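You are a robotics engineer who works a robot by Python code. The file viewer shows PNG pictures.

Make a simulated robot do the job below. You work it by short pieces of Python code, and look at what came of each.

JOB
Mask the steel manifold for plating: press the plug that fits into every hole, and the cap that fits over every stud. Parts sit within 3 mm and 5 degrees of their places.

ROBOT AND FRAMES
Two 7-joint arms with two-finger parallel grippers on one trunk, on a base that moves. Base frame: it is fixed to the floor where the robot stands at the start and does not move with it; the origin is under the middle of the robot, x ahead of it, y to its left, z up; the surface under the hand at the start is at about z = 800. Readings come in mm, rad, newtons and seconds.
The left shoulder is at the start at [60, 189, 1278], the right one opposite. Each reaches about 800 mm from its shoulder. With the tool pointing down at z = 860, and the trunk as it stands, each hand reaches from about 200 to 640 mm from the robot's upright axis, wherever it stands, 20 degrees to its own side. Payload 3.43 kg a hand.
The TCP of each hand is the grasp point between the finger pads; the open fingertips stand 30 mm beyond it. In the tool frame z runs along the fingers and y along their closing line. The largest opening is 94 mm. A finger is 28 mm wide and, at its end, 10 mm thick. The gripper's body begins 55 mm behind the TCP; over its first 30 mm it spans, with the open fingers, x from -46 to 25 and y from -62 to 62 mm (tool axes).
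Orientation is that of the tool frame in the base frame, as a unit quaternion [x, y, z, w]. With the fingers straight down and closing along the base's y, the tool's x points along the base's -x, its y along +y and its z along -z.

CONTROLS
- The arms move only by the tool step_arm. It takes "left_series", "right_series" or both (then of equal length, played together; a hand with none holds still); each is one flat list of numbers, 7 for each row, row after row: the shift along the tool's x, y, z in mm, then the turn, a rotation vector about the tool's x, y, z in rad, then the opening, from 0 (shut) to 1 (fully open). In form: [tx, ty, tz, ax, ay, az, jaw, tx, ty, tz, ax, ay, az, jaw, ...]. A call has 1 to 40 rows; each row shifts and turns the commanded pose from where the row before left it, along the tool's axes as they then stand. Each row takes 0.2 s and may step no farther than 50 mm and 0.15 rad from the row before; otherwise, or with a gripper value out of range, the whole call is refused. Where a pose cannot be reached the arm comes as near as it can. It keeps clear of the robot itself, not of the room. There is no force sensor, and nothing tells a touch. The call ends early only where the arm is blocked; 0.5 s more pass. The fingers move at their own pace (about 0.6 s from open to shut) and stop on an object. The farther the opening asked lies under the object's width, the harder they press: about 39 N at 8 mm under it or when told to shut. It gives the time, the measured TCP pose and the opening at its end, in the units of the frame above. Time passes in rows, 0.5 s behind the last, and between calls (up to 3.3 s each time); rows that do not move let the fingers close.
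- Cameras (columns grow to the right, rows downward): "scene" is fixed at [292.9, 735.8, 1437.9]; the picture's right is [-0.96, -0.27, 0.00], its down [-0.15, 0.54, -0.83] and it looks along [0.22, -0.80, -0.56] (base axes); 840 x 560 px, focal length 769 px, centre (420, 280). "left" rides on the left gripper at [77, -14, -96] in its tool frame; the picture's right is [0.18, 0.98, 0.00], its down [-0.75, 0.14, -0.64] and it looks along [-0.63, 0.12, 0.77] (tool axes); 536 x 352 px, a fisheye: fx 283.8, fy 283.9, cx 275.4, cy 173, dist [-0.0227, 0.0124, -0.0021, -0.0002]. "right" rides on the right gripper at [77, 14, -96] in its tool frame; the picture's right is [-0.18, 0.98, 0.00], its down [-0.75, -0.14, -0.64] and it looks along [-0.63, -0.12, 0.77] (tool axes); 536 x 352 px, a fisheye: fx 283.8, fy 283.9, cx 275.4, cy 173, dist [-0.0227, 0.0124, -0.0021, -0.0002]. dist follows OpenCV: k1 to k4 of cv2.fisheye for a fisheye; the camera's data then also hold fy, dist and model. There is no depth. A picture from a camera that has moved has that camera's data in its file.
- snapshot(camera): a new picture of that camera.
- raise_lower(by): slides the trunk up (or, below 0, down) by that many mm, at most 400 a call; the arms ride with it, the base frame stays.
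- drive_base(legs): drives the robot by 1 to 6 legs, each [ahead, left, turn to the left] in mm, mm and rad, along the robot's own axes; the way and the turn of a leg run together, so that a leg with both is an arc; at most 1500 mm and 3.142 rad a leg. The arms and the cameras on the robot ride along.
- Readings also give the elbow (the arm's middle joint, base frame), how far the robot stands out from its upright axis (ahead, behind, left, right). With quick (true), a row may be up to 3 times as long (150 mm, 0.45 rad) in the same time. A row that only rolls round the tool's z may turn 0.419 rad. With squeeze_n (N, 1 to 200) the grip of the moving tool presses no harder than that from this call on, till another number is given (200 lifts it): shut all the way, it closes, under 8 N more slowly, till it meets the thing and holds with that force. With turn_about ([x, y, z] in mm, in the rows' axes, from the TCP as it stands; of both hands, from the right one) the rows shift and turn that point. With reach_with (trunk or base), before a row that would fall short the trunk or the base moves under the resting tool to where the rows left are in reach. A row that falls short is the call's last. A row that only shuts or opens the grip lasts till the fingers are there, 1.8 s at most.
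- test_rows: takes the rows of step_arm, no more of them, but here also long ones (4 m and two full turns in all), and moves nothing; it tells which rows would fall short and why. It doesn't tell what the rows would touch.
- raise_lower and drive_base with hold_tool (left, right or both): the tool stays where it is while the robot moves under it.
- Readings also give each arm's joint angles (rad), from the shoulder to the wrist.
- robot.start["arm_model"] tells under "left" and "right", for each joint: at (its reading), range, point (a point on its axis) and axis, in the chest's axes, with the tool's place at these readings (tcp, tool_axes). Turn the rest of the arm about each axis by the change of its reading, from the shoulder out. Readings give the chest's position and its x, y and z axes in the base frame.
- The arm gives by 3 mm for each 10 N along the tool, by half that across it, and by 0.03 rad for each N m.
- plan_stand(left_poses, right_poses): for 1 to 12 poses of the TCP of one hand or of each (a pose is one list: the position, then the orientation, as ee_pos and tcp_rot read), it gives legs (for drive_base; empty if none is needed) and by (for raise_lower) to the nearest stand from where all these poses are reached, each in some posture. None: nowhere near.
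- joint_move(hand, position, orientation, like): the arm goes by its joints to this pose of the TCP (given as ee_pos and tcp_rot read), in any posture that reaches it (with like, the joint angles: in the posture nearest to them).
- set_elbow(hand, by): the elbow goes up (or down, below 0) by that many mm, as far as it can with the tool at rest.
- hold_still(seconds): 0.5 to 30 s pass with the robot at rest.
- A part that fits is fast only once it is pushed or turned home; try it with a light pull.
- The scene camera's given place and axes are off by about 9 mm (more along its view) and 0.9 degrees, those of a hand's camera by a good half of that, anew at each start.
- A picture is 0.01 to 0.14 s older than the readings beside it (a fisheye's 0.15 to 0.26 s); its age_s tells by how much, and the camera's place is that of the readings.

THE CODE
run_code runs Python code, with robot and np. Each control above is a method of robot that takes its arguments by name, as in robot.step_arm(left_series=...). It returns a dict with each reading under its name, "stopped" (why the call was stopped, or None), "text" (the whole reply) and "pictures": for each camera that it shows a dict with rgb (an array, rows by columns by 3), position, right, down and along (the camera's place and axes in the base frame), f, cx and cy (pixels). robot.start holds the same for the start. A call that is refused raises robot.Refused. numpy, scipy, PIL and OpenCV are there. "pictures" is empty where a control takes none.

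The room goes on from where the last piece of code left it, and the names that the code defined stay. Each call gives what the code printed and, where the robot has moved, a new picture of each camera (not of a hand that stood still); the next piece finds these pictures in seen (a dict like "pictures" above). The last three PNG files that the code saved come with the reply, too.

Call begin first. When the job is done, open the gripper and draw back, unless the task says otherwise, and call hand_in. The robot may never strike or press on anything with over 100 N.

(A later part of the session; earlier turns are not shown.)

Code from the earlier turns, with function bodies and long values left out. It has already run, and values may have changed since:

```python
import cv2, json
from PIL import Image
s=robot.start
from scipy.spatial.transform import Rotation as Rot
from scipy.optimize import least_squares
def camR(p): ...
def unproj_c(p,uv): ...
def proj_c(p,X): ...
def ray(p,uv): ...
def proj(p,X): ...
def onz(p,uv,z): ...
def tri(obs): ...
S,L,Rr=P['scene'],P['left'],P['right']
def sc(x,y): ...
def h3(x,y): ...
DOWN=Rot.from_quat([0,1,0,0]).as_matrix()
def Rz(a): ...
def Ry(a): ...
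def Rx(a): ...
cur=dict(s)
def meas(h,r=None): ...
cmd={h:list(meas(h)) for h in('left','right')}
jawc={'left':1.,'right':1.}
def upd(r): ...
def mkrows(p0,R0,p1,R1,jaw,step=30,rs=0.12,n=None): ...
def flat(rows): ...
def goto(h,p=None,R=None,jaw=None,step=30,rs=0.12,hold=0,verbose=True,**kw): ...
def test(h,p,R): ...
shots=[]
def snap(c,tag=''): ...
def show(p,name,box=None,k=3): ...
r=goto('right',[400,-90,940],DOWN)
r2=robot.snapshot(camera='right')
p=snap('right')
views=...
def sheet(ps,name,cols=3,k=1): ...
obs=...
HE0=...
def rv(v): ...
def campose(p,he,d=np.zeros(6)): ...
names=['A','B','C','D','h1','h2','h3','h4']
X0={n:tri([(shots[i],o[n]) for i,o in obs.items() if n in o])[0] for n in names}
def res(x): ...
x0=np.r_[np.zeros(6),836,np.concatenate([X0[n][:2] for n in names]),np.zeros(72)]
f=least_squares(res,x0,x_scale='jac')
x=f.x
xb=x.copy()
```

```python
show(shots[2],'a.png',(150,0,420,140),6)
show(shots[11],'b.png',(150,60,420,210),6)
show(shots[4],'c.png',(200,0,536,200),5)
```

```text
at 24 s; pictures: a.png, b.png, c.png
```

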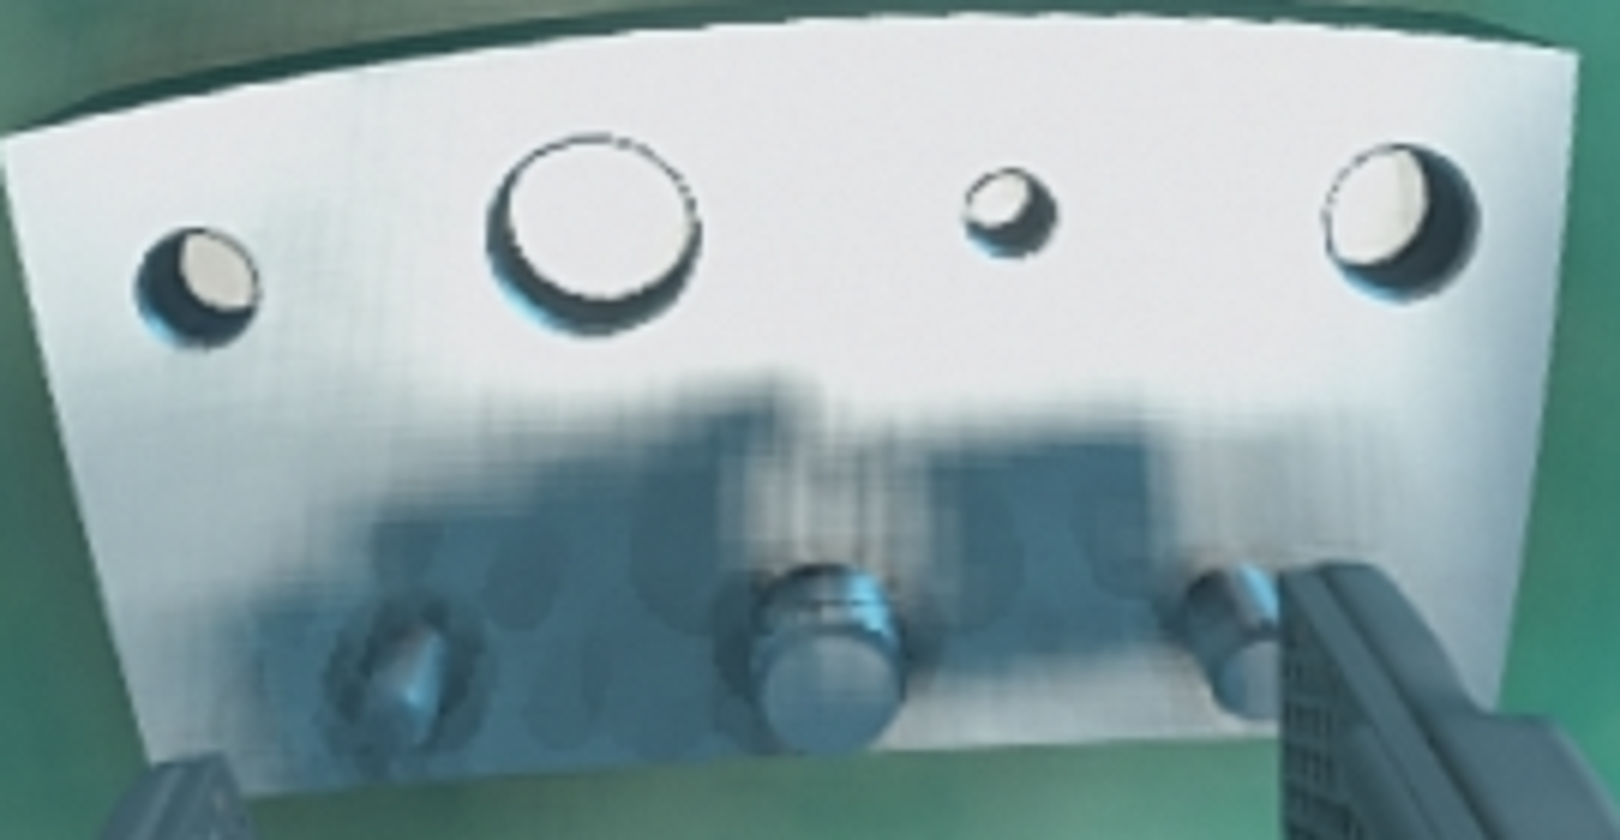

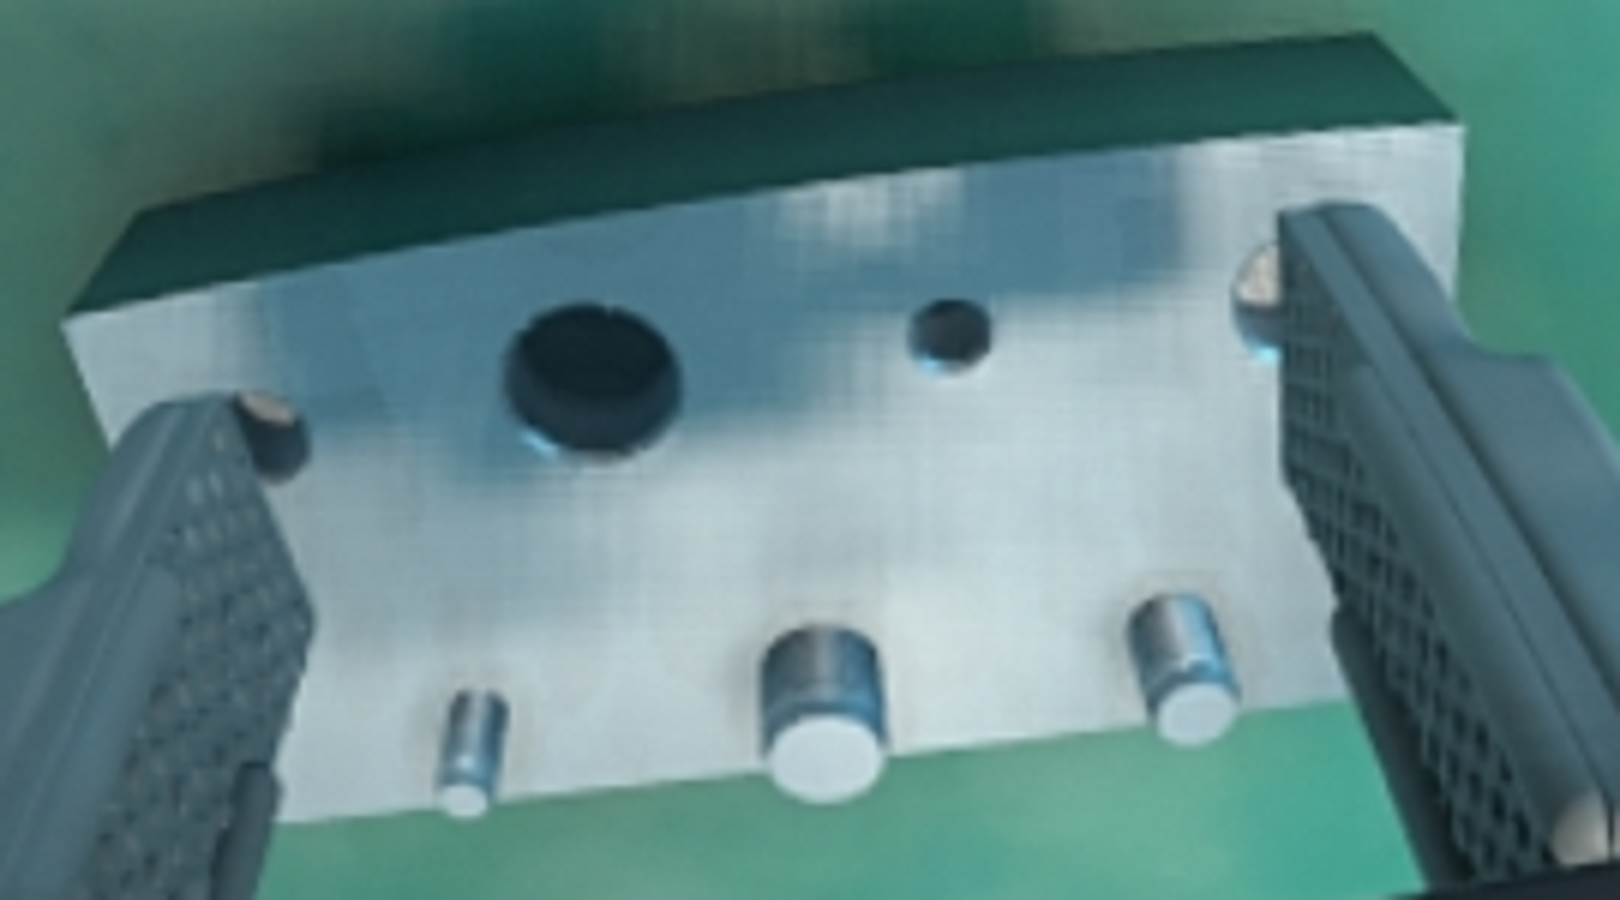

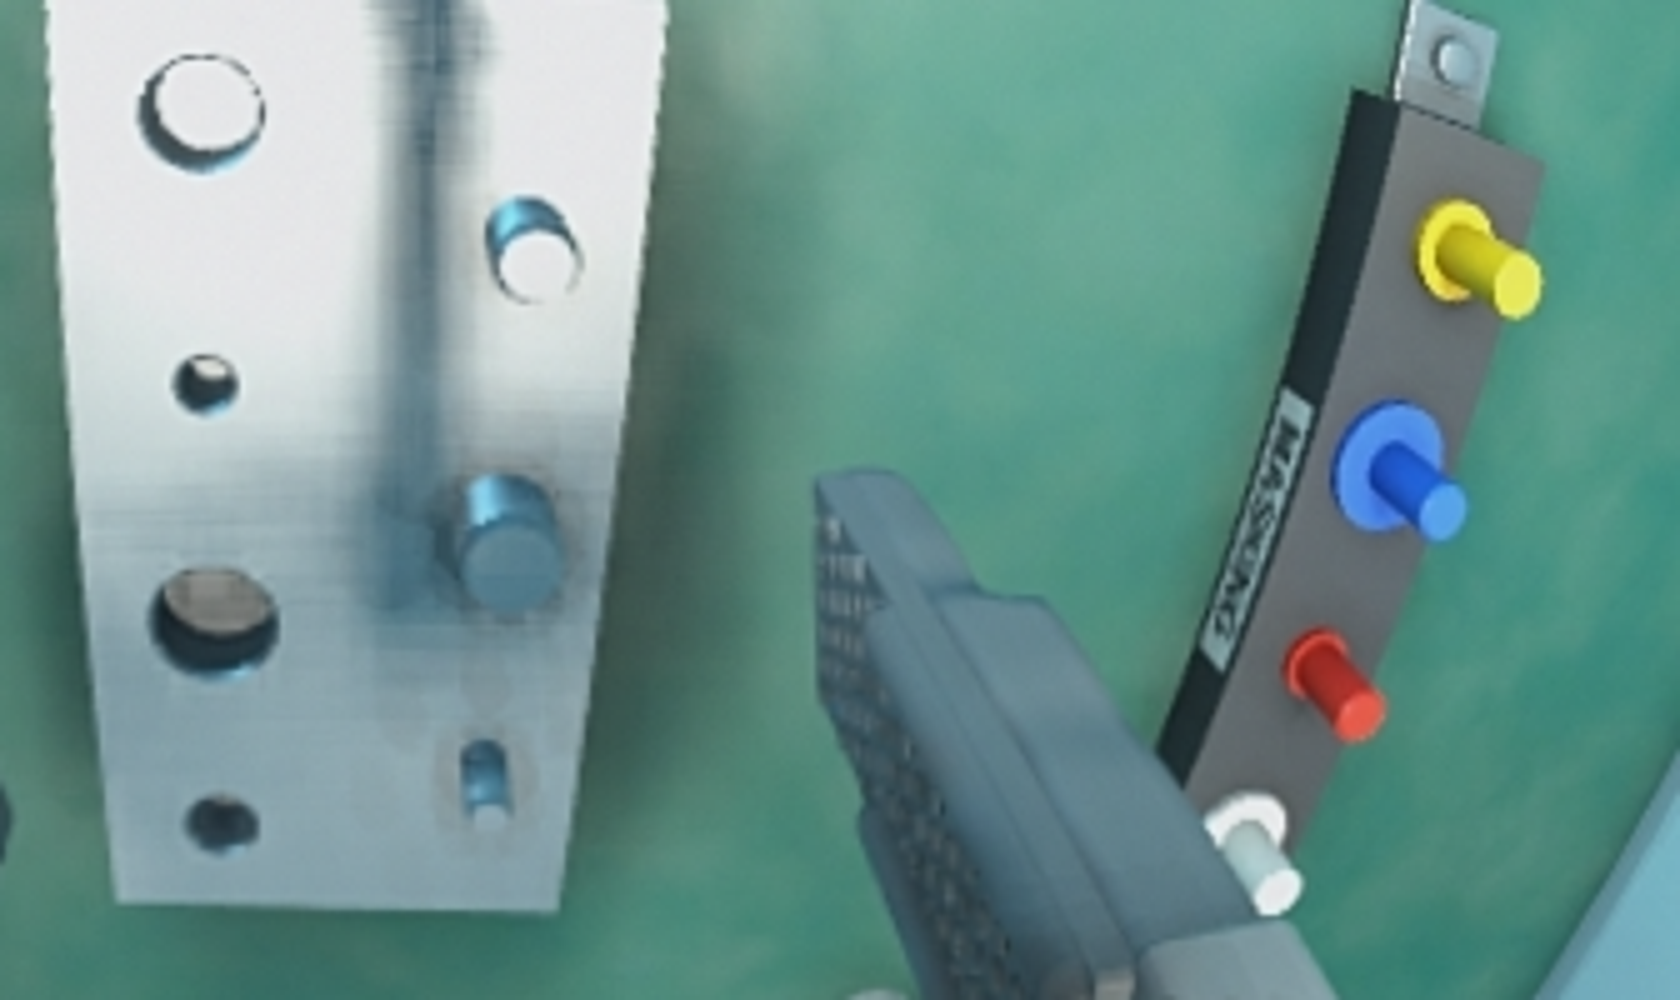

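```python
from scipy.ndimage import map_coordinates, gaussian_filter
def polymask(polys,grow=4):
    m=np.zeros((352,536),np.uint8)
    for pl in polys: cv2.fillPoly(m,[np.round(np.array(pl)/3).astype(np.int32)],1)
    return cv2.dilate(m,np.ones((2*grow+1,2*grow+1),np.uint8))
BODY_R=[(355,718),(750,685),(1310,603),(1400,780),(1480,1056),(260,1056),(295,830)]
MASK_R=polymask([[(560,375),(608,490),(590,570),(562,705),(310,760),(335,688),(445,485),(480,465),(520,385)],[(1088,285),(1140,282),(1190,355),(1230,358),(1410,610),(1380,710),(1165,625),(1115,490),(1090,420)],BODY_R])
def edges(p,uv,nrm,rng=3,mask=None,thr=8,pol=0):
    if 'sm' not in p: p['sm']=gaussian_filter(p['rgb'].astype(np.float32),(0.6,0.6,0))
    im=p['sm']; H,W=im.shape[:2]
    t=np.arange(-rng-.5,rng+.51,.25)
    G=uv[:,None,:]+t[None,:,None]*nrm[:,None,:]
    tg=np.c_[-nrm[:,1],nrm[:,0]]
    prof=0
    for o in(-.7,0,.7):
        Q=G+o*tg[:,None,:]
        prof=prof+np.stack([map_coordinates(im[...,c],[Q[...,1],Q[...,0]],order=1,mode='nearest') for c in range(3)],-1)/3
    dd=prof[:,4:]-prof[:,:-4]; tt=t[2:-2]
    g=np.linalg.norm(dd,axis=-1)/1.73
    if pol: g=g*(pol*dd.sum(-1)>0)
    k=g.argmax(1); gm=g.max(1)
    w=np.clip(g-0.6*gm[:,None],0,None)*(np.abs(tt[None]-tt[k][:,None])<=1.3)
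    off=(w*tt).sum(1)/(w.sum(1)+1e-9)
    ok=(gm>thr)&(k>0)&(k<len(tt)-1)&(uv[:,0]>3)&(uv[:,0]<W-4)&(uv[:,1]>3)&(uv[:,1]<H-4)
    if mask is not None:
        ok&=mask[np.clip(uv[:,1].round().astype(int),0,H-1),np.clip(uv[:,0].round().astype(int),0,W-1)]==0
    return uv+off[:,None]*nrm,ok
def circ(c,r,n=24,R=np.eye(3)):
    a=np.arange(n)*2*np.pi/n
    return np.array(c)+r*np.c_[np.cos(a),np.sin(a),0*a]@R.T, np.c_[-np.sin(a),np.cos(a),0*a]@R.T
def line(a,b,n=20):
    t=np.linspace(.05,.95,n)[:,None]; d=(b-a)/np.linalg.norm(b-a)
    return a+(b-a)*t,np.tile(d,(n,1))
def imn(p,c,R,X,T):
    uv=proj_c(p,(X-c)@R); t=proj_c(p,(X+.05*T-c)@R)-uv; t/=np.linalg.norm(t,axis=1)[:,None]+1e-12
    return uv,np.c_[t[:,1],-t[:,0]]
# manifold: m=[cx,cy,z,yaw,Lx,Ly, holes(x,y,r)*4]
def mcurves(m):
    R=Rz(m[3]); c=m[:3]
    K=[c+R@np.array([sx*m[4]/2,sy*m[5]/2,0]) for sx,sy in[(-1,-1),(-1,1),(1,1),(1,-1)]]
    cs=[line(K[i],K[(i+1)%4],40 if i%2==0 else 24) for i in range(4)]
    for k in range(4): cs.append(circ([m[6+3*k],m[7+3*k],m[2]],m[8+3*k],20))
    return np.vstack([a for a,b in cs]),np.vstack([b for a,b in cs])
K=xb[7:15].reshape(4,2); Hh=xb[15:23].reshape(4,2)
m=np.r_[K.mean(0),xb[6],8.2,85,165,np.c_[Hh,[6.5,11,5,9]].ravel()]
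def draw(p,uv,name=None,box=None,k=4,q=None,col=(255,0,0)):
    im=p['rgb']; box=box or (0,0,im.shape[1],im.shape[0]); box=[int(b) for b in box]
    im=cv2.getRectSubPix(im,(box[2]-box[0],box[3]-box[1]),((box[0]+box[2]-1)/2,(box[1]+box[3]-1)/2))
    im=cv2.resize(im,None,fx=k,fy=k,interpolation=cv2.INTER_CUBIC)
    for pts,cl in((uv,col),(q,(255,0,255))):
        if pts is None: continue
        for u,v in pts:
            if abs(u)<3000 and abs(v)<3000: cv2.circle(im,(int(((u-box[0]+.5)*k-.5)*16),int(((v-box[1]+.5)*k-.5)*16)),18,cl,-1,cv2.LINE_AA,4)
    if name: Image.fromarray(im).save(name)
    return im
ids=list(range(12))
x=np.r_[xb[:6],m,xb[23:]]
def unpack(x): return (HE0['right'][0]+x[:3],HE0['right'][1]@rv(x[3:6])),x[6:24],x[24:].reshape(-1,6)
for it,rng in enumerate([3,2.5,2,1.5]):
    he,m,d=unpack(x); X,T=mcurves(m); E=[]
    for j,i in enumerate(ids):
        c,R=campose(shots[i],he,d[j]); uv,n=imn(shots[i],c,R,X,T); q,ok=edges(shots[i],uv,n,rng,MASK_R); E.append((q[ok],n[ok],ok))
    def res(x):
        he,m,d=unpack(x); X,T=mcurves(m); out=[x[:3]/5,x[3:6]/.012,(d/[.8,.8,.8,.003,.003,.003]).ravel()]
        for j,i in enumerate(ids):
            c,R=campose(shots[i],he,d[j]); q,n,ok=E[j]
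            e=((proj_c(shots[i],(X[ok]-c)@R)-q)*n).sum(1)/.3
            out.append(np.sign(e)*np.sqrt(2*(np.sqrt(1+e*e)-1))*.6)
        return np.concatenate(out)
    f=least_squares(res,x,x_scale='jac',max_nfev=20); x=f.x
    print(f.cost,len(f.fun),x[:3],x[3:6]*1e3,x[6:12])
he,m,d=unpack(x); print(m[6:].reshape(4,3)); print(d*[1,1,1,1e3,1e3,1e3])
print('sd',np.sqrt(np.diag(np.linalg.inv(f.jac.T@f.jac)))[:12]*[1,1,1,1e3,1e3,1e3,1,1,1,1,1,1])
print('true-cmd'); print(np.array([np.r_[shots[i]['tp']+d[j,:3]-shots[i]['cmd'][0],1e3*Rot.from_matrix(rv(d[j,3:])@shots[i]['tR']@shots[i]['cmd'][1].T).as_rotvec()] for j,i in enumerate(ids)]))
X,T=mcurves(m)
sheet([draw(shots[i],proj_c(shots[i],(X-campose(shots[i],he,d[i])[0])@campose(shots[i],he,d[i])[1]),box=(140,0,420,200),k=3) for i in (2,7,9,11)],'a.png',2)
```

```text
375.0063282694653 2146 [ 2.32 -0.28 -7.54] [-1.78  2.51  5.69] [416.58 -87.   831.95   7.99  84.8  165.38]
363.2141838206866 2149 [ 2.21 -0.22 -7.54] [-1.49  2.26  5.54] [416.6  -86.99 831.96   7.99  84.78 165.35]
331.363487237954 2149 [ 2.28 -0.21 -7.55] [-1.65  2.22  5.53] [416.59 -87.01 831.93   7.99  84.81 165.39]
273.8530696524338 2121 [ 2.24 -0.32 -7.54] [-1.51  2.94  4.59] [416.59 -87.02 831.96   8.06  84.79 165.35]
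[[ 404.29 -152.49    6.68]
 [ 398.41 -110.78   10.56]
 [ 392.5   -69.06    4.65]
 [ 386.55  -27.35    8.7 ]]
[[-0.31  0.12  0.07 -0.77  1.01  1.8 ]
 [ 0.04 -0.03  0.36 -0.52 -0.77  2.28]
 [-0.75 -0.43  0.19 -0.18  1.59 -3.05]
 [ 0.27 -1.22  0.6  -2.25  0.29  6.01]
 [-0.19  0.36  0.16  0.51 -1.36  8.72]
 [ 0.67  0.43  0.35  1.6  -2.53 -3.25]
 [-0.44 -0.34 -0.21  0.39  0.31 -1.1 ]
 [ 0.21  0.11 -0.27  0.67  1.16 -7.51]
 [ 0.33  0.45  0.08 -0.53 -1.87 -2.44]
 [ 0.31  0.87 -0.83 -0.23  2.4  -1.04]
 [-0.78 -0.52  0.08 -1.07  2.35  0.44]
 [ 0.65  0.2  -0.58  0.15 -0.66 -0.  ]]
sd [0.96 0.77 1.97 1.4  3.9  4.43 0.43 0.43 1.41 0.33 0.74 1.44]
true-cmd
[[ 0.89 -1.38 -1.13 -0.77  1.01 -0.2 ]
 [-1.66 -0.93 -1.14 -0.52 -0.77  0.28]
 [-1.55 -1.33  1.39  2.06 -0.14 -0.01]
 [-0.23 -1.42  1.9   1.62 -0.73  9.56]
 [ 0.11 -0.44  0.56  3.43  6.36  7.85]
 [-0.93 -0.37  0.75  5.6  -2.53 -3.25]
 [-1.14 -1.44  2.19 -1.13  4.   -5.06]
 [-0.09 -0.49  1.53  0.69  3.98 -1.85]
 [-1.17 -1.15  1.88 -2.18 -1.97 -1.81]
 [-0.89 -1.23  1.87 -2.85  2.13  0.88]
 [ 0.62 -1.82  1.98 -6.35  1.66  4.39]
 [-0.25 -1.1   1.12 -0.2   3.33 -0.28]]
at 24 s; pictures: a.png
```

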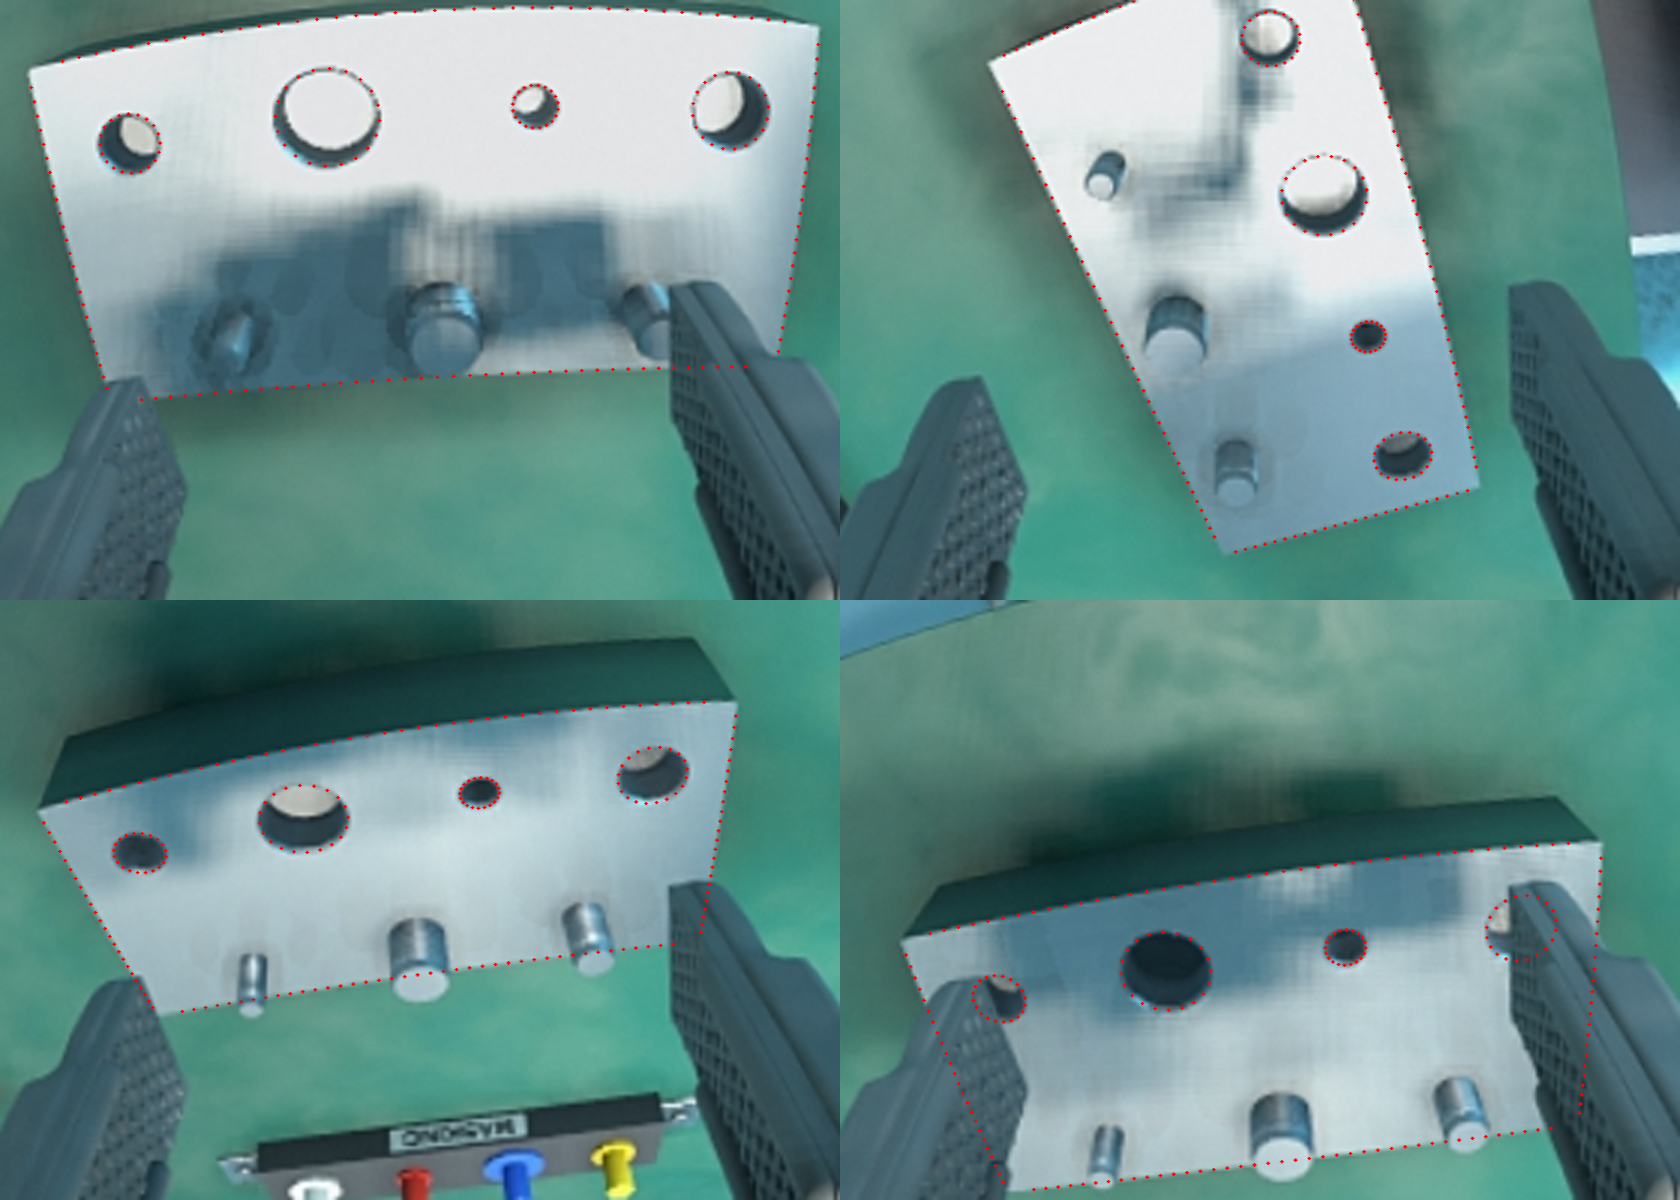

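```python
HE={'right':he,'left':HE0['left']}; M=m.copy()
for j,i in enumerate(ids): shots[i]['c'],shots[i]['R']=campose(shots[i],he,d[j])
def resync(*hs):
    for h in hs or('left','right'): cmd[h]=list(meas(h))
goto('right',[420,-120,1080],DOWN)
print(cur['right_joint angles'])
r=upd(robot.raise_lower(by=-100)); print(r['text'])
resync()
```

```text
right meas [ 417.4 -121.2 1081.3] err [-2.6 -1.2  1.3] rot err(mrad) [2. 4. 6.] w 94.0
[-0.187, 0.789, -0.372, 2.253, 0.005, 0.473, 0.175]
time_s: 31.3
left_ee_pos: [384.2, 154.8, 1054.9]
left_tcp_rot: [0.0, 1.0, 0.0, 0.0]
left_gripper_width: 93.9
left_joint angles: [-0.103, 0.398, -0.115, 2.243, 0.002, 0.614, 0.103]
left_elbow: [198.9, 176.1, 1461.5]
right_ee_pos: [416.9, -120.4, 982.7]
right_tcp_rot: [-0.003, 1.0, 0.001, -0.001]
right_gripper_width: 94.0
right_joint angles: [-0.185, 0.815, -0.41, 2.271, 0.005, 0.466, 0.173]
right_elbow: [266.6, -150.7, 1414.4]
trunk travel left (down, up): [-744.0, 246.0]
robot x, y, heading: [2.5, -0.1, 0.001]
stands out: [465.0, 230.0, 261.0, 265.0]
chest position: [2.0, -0.5, 1173.3]
chest axes: [[1.0, 0.0, -0.0014], [0.0, 1.0, -0.0001], [0.0014, 0.0001, 1.0]]
at 31 s; pictures: scene, right, left
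```

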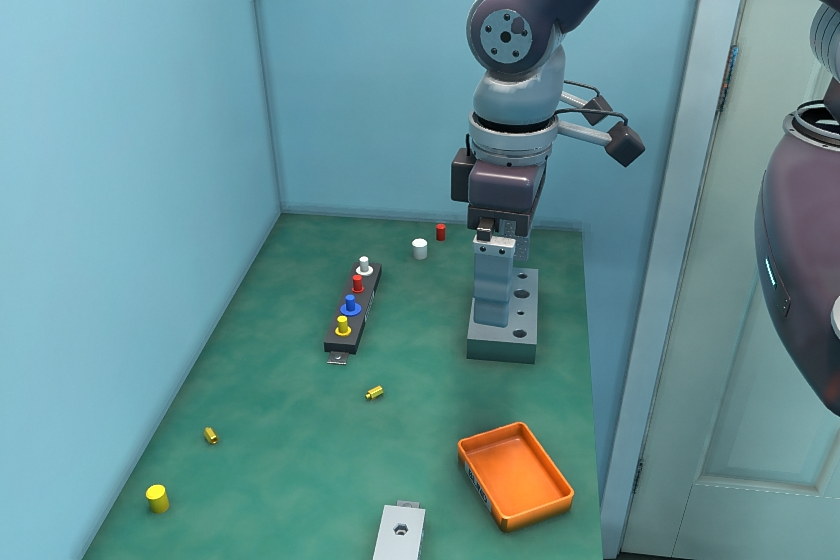

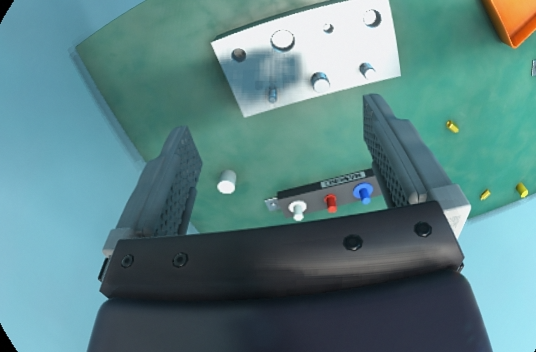

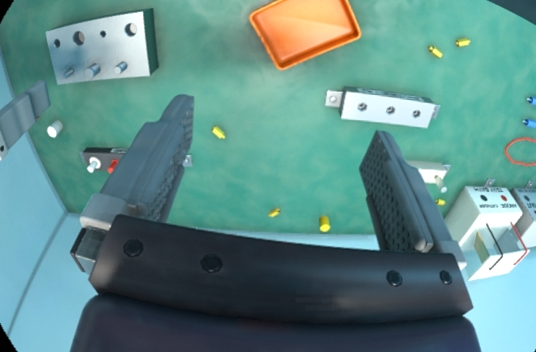

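```python
for p_ in ([620,-140,900],[600,0,900],[538,-258,880],[558,-207,880]): print(p_,test('right',p_,DOWN))
print(test('left',[690,300,880],DOWN))
print(robot.plan_stand(left_poses=[[690,300,845,0,1,0,0],[690,300,900,0,1,0,0],[435,-40,880,0,1,0,0]])['text'])
n0=len(shots)
views=[([520,-90,960],Rz(8)@DOWN),([580,-70,930],Rz(8)@DOWN),([610,-70,905],Rz(8)@DOWN),([590,-60,920],Rz(-35)@DOWN),([600,-90,920],Rz(50)@DOWN),([560,-170,930],Rz(8)@DOWN),([530,-210,900],Rz(8)@DOWN),([530,-200,900],Rz(-45)@DOWN),([500,-170,930],Rz(-20)@DOWN)]
for p_,R_ in views:
    t=test('right',p_,R_)
    if 'every row' not in t: print('skip',p_,t); continue
    goto('right',p_,R_,hold=2); snap('right','rack')
sheet(shots[n0:],'a.png'); print(n0,len(shots),cur['right_joint angles'],cur['chest position'])
```

```text
[620, -140, 900] every row is in reach
[600, 0, 900] right hand would fall short: row 5 (row 5: joint 6 at its end (1 is at the shoulder); short by 13.0 mm and 0.0 rad; no clear posture reaches the last pose from here; it does with the base 100.0 mm ahead and 0.0 to the left; it does with the tool turned by [0.192, -0.192, 0.0] rad about the base axes; with reach_with the robot looks for a place from which the rows are in reach)
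[538, -258, 880] every row is in reach
[558, -207, 880] every row is in reach
left hand would fall short: row 7, 8 (row 7: joint 6 at its end (1 is at the shoulder); short by 50.0 mm and 0.0 rad; no clear posture reaches the last pose from here; it does with the base 100.0 mm ahead and 0.0 to the left; it does with the tool turned by [0.0, -0.524, 0.0] rad about the base axes; with reach_with the robot looks for a place from which the rows are in reach)
legs: [[150.0, 0.0, 0.0], [0.0, 0.0, -0.262]]
by: 0.0
right meas [522.2 -91.  957.7] err [ 2.2 -1.  -2.3] rot err(mrad) [-3.99 -0.28 -3.56] w 94.0
right meas [579.9 -70.5 928.6] err [-0.1 -0.5 -1.4] rot err(mrad) [-3.99 -0.28 -3.56] w 94.0
right meas [604.9 -71.7 906.9] err [-5.1 -1.7  1.9] rot err(mrad) [-4.13  1.72 -3.56] w 94.0
right meas [585.4 -61.5 921.6] err [-4.6 -1.5  1.6] rot err(mrad) [-2.51 -1.31 -6.71] w 94.0
right meas [595.  -90.3 923.3] err [-5.  -0.3  3.3] rot err(mrad) [-5.44 -2.53 -1.71] w 94.0
right meas [ 555.6 -171.6  932.1] err [-4.4 -1.6  2.1] rot err(mrad) [ 0.14 -1.99  0.42] w 94.0
right meas [ 525.  -212.4  900.5] err [-5.  -2.4  0.5] rot err(mrad) [ 0.14 -1.99  0.42] w 94.0
right meas [ 526.1 -201.9  903.4] err [-3.9 -1.9  3.4] rot err(mrad) [-3.7   1.53 -3.11] w 94.0
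right meas [ 495.3 -169.2  931.7] err [-4.7  0.8  1.7] rot err(mrad) [-5.91  1.04 -4.91] w 94.0
12 21 [-0.047, 0.937, -0.141, 1.808, -0.01, 0.538, 0.408] [1.3, -0.3, 1171.6]
at 47 s; pictures: scene, right, a.png
```

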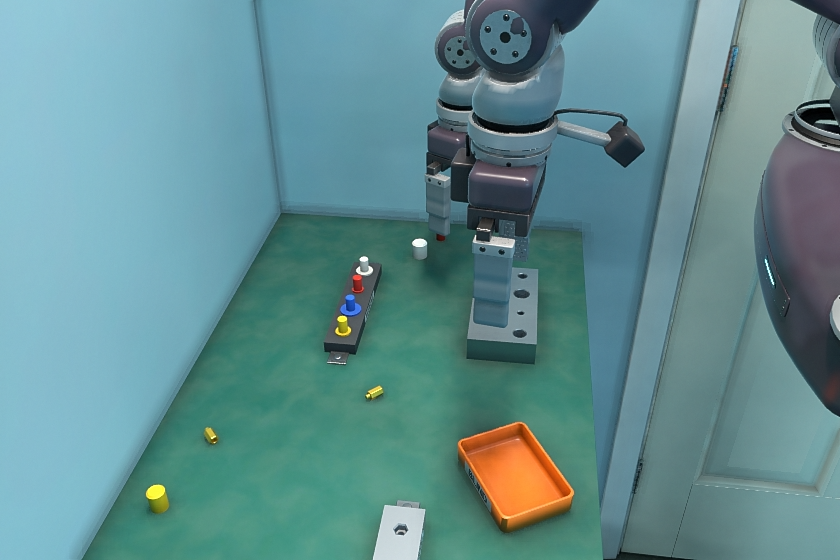

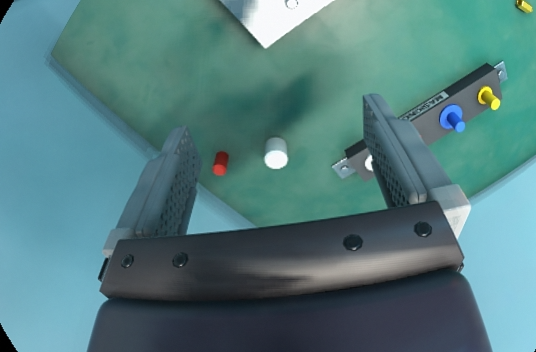

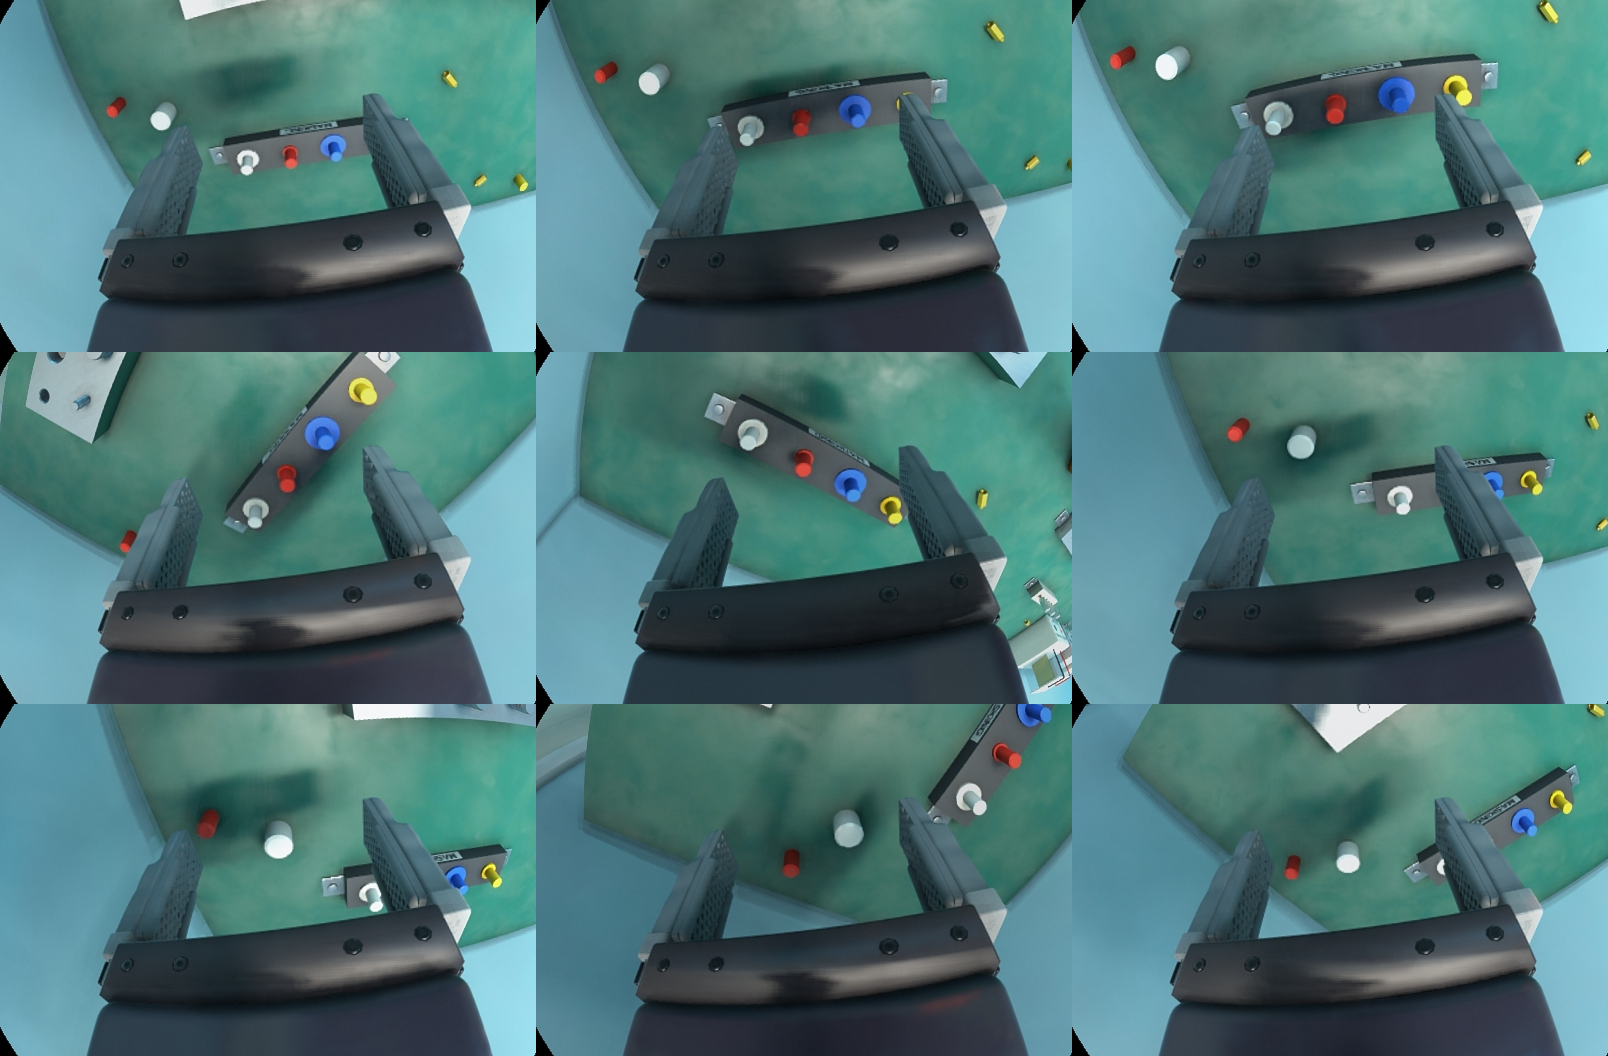

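```python
resync()
n0=len(shots)
for p_,R_ in [([450,250,1060],Rz(60)@DOWN),([450,220,1060],Rz(110)@DOWN),([420,160,1060],Rz(160)@DOWN)]:
    t=test('left',p_,R_)
    if 'every row' not in t: print('skip',p_,t); continue
    goto('left',p_,R_,hold=2); snap('left','look')
for p,n in zip(shots[n0:],'abc'): show(p,n+'.png',k=2)
```

```text
left meas [ 448.2  250.3 1059.6] err [-1.8  0.3 -0.4] rot err(mrad) [-5.2  -3.   -1.71] w 93.9
left meas [ 448.3  221.6 1061. ] err [-1.7  1.6  1. ] rot err(mrad) [0.   0.   1.92] w 93.9
left meas [ 418.3  160.7 1060. ] err [-1.7  0.7  0. ] rot err(mrad) [-0.69 -3.94  1.34] w 93.9
at 55 s; pictures: scene, left, a.png, b.png, c.png
```

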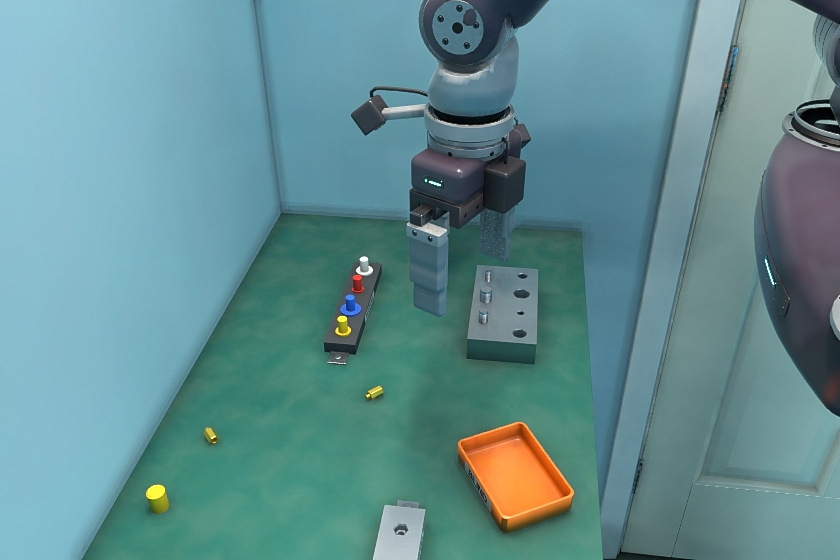

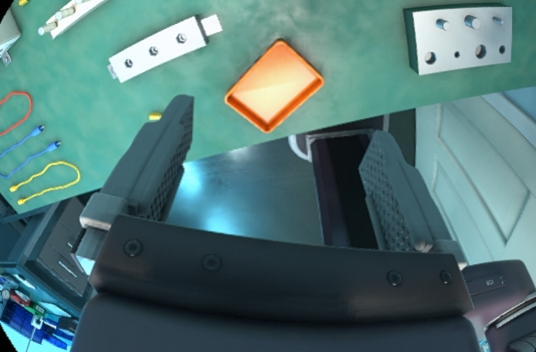

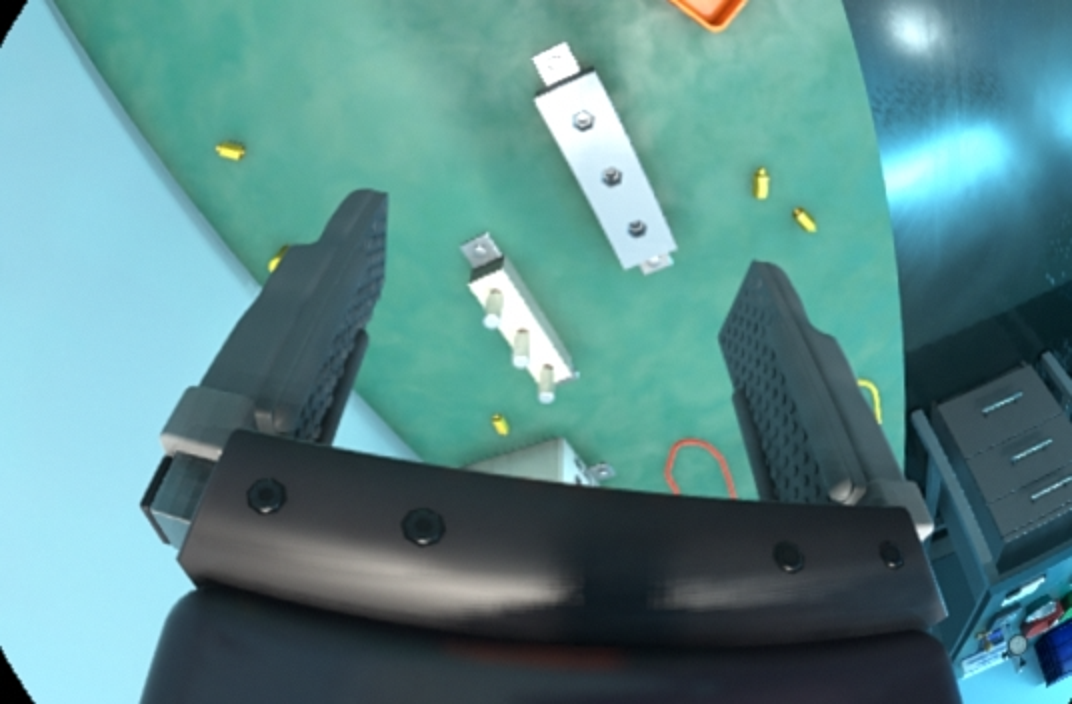

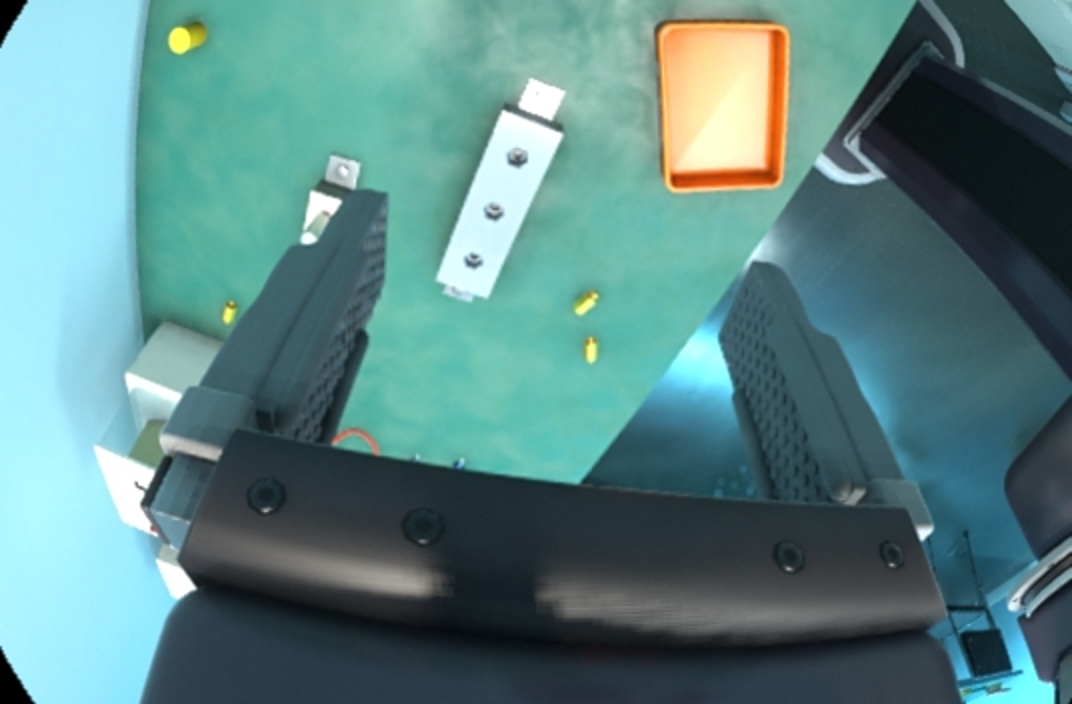

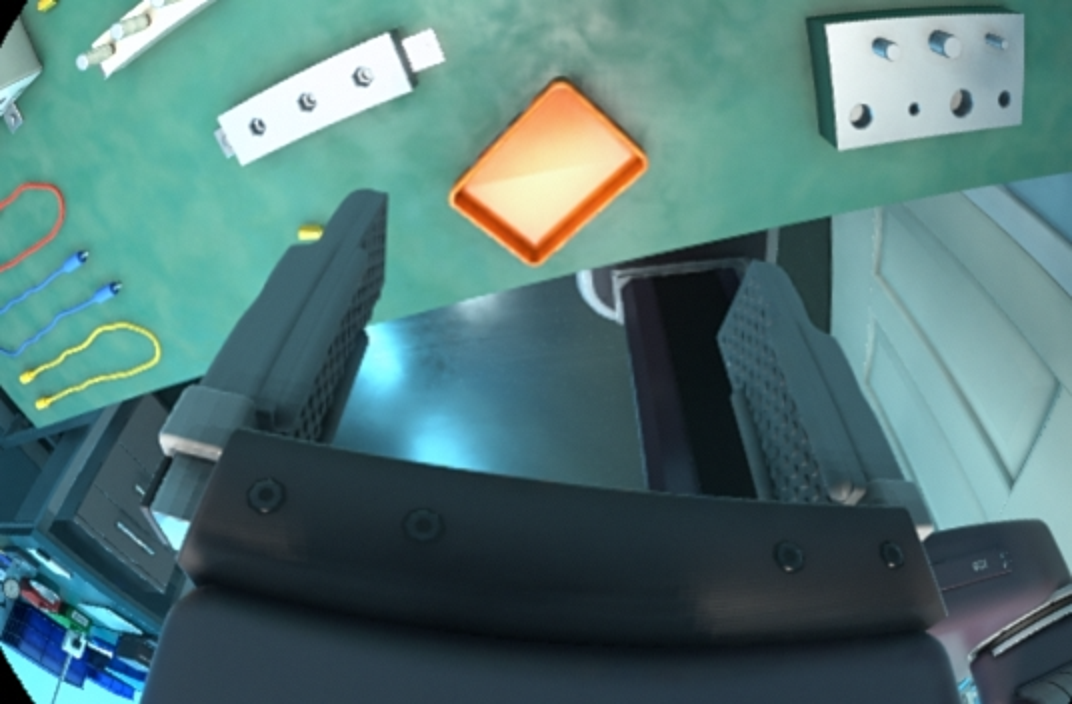

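```python
n0=len(shots)
for p_,R_ in [([400,250,1060],Rz(40)@DOWN),([250,430,1000],Rz(-20)@DOWN),([190,470,960],Rz(-70)@Ry(-10)@DOWN)]:
    t=test('left',p_,R_)
    if 'every row' not in t: print('skip',p_,t); continue
    goto('left',p_,R_,hold=2); snap('left','look')
for p,n in zip(shots[n0+1:],'abc'): show(p,n+'.png',k=2)
print(cur['left_joint angles'],cur['stands out'])
```

```text
left meas [ 399.1  251.5 1061.6] err [-0.9  1.5  1.6] rot err(mrad) [-6.32 -0.17 -2.13] w 93.9
left meas [ 249.4  430.6 1001.4] err [-0.6  0.6  1.4] rot err(mrad) [-1.97  0.35 -2.59] w 93.9
left meas [189.7 469.9 959.3] err [-0.3 -0.1 -0.7] rot err(mrad) [-2.7   2.63 -4.13] w 93.9
[1.216, 0.518, 0.218, 2.059, 0.241, 0.492, -2.662] [545.0, 230.0, 583.0, 256.0]
at 64 s; pictures: scene, left, a.png, b.png
```

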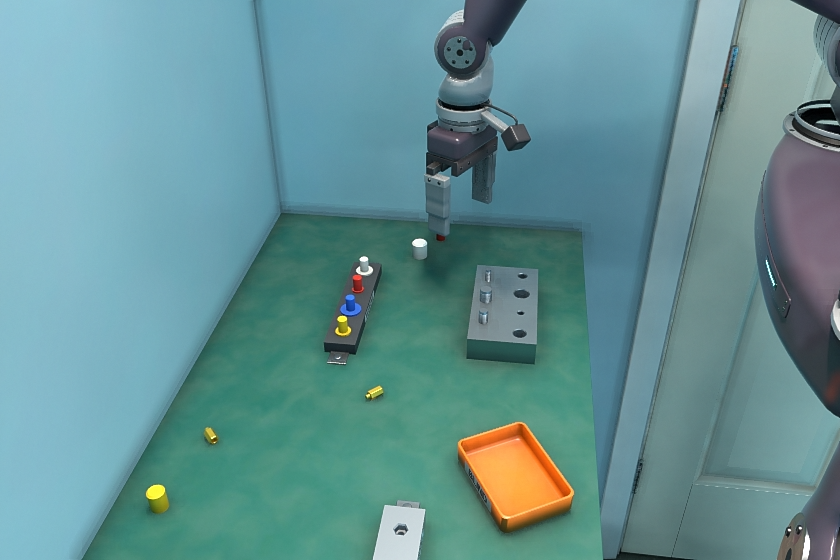

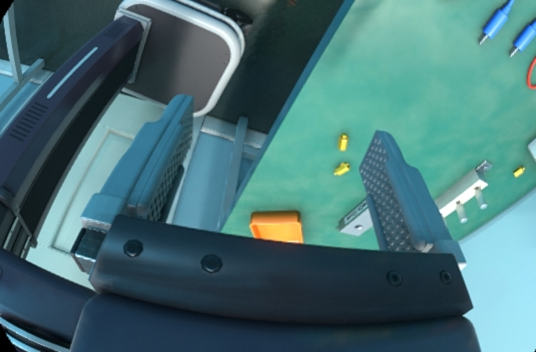

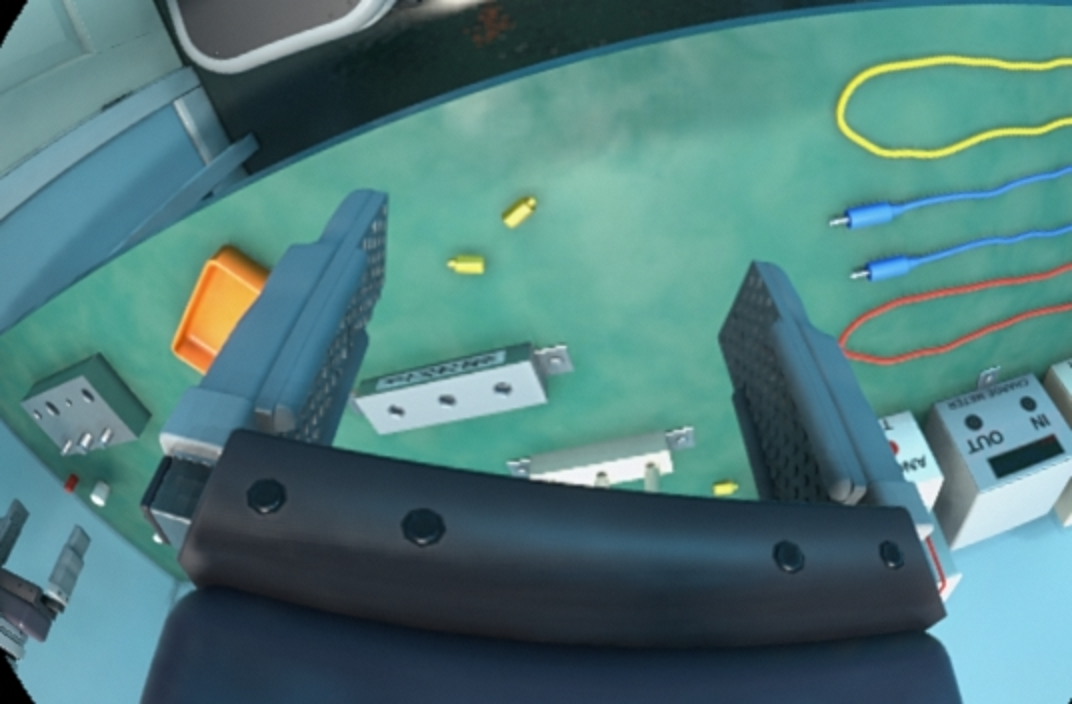

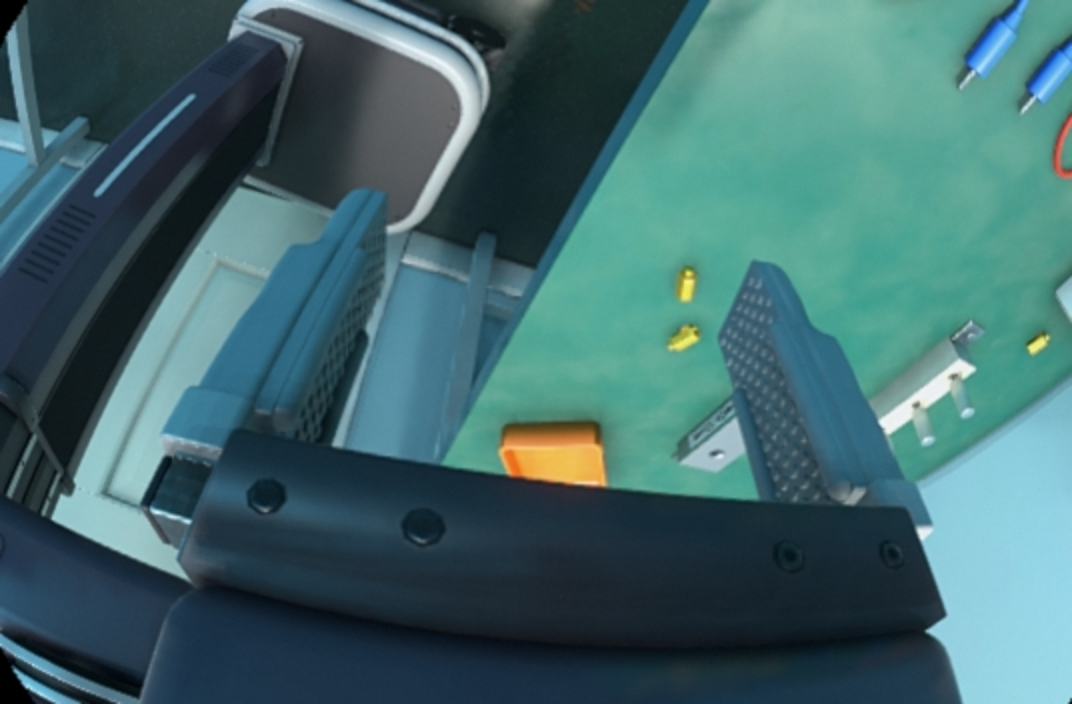

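```python
goto('left',[330,330,1060],DOWN)
goto('right',[450,-170,980],Rz(8)@DOWN)
r=upd(robot.drive_base(legs=[[25,90,0]])); print(r['text'])
resync()
for p_ in ([620,-140,900],[600,0,900],[600,0,865],[538,-258,850],[386,-27,865],[404,-152,865]): print(p_,test('right',p_,Rz(8)@DOWN))
```

```text
left meas [ 329.   328.1 1061.6] err [-1.  -1.9  1.6] rot err(mrad) [ 4. -2. -4.] w 93.9
right meas [ 449.  -171.4  981. ] err [-1.  -1.4  1. ] rot err(mrad) [ 2.41 -5.85  4.56] w 94.0
time_s: 69.5
left_ee_pos: [352.4, 420.5, 1061.4]
left_tcp_rot: [0.002, 1.0, 0.001, 0.002]
left_gripper_width: 93.9
left_joint angles: [0.485, 0.232, 0.066, 2.227, 0.002, 0.611, -0.489]
left_elbow: [185.9, 332.4, 1470.0]
right_ee_pos: [474.5, -81.8, 981.8]
right_tcp_rot: [-0.071, 0.997, 0.001, 0.001]
right_gripper_width: 94.0
right_joint angles: [-0.044, 0.717, -0.119, 2.019, 0.003, 0.52, -0.101]
right_elbow: [306.6, -91.1, 1406.8]
trunk travel left (down, up): [-745.0, 245.0]
robot x, y, heading: [24.3, 86.6, 0.0]
stands out: [497.0, 247.0, 392.0, 257.0]
chest position: [25.4, 89.4, 1171.3]
chest axes: [[1.0, 0.0, -0.0013], [0.0, 1.0, -0.0002], [0.0013, 0.0002, 1.0]]
[620, -140, 900] every row is in reach
[600, 0, 900] every row is in reach
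[600, 0, 865] every row is in reach
[538, -258, 850] every row is in reach
[386, -27, 865] every row is in reach
[404, -152, 865] every row is in reach
at 69 s; pictures: scene, right, left
```

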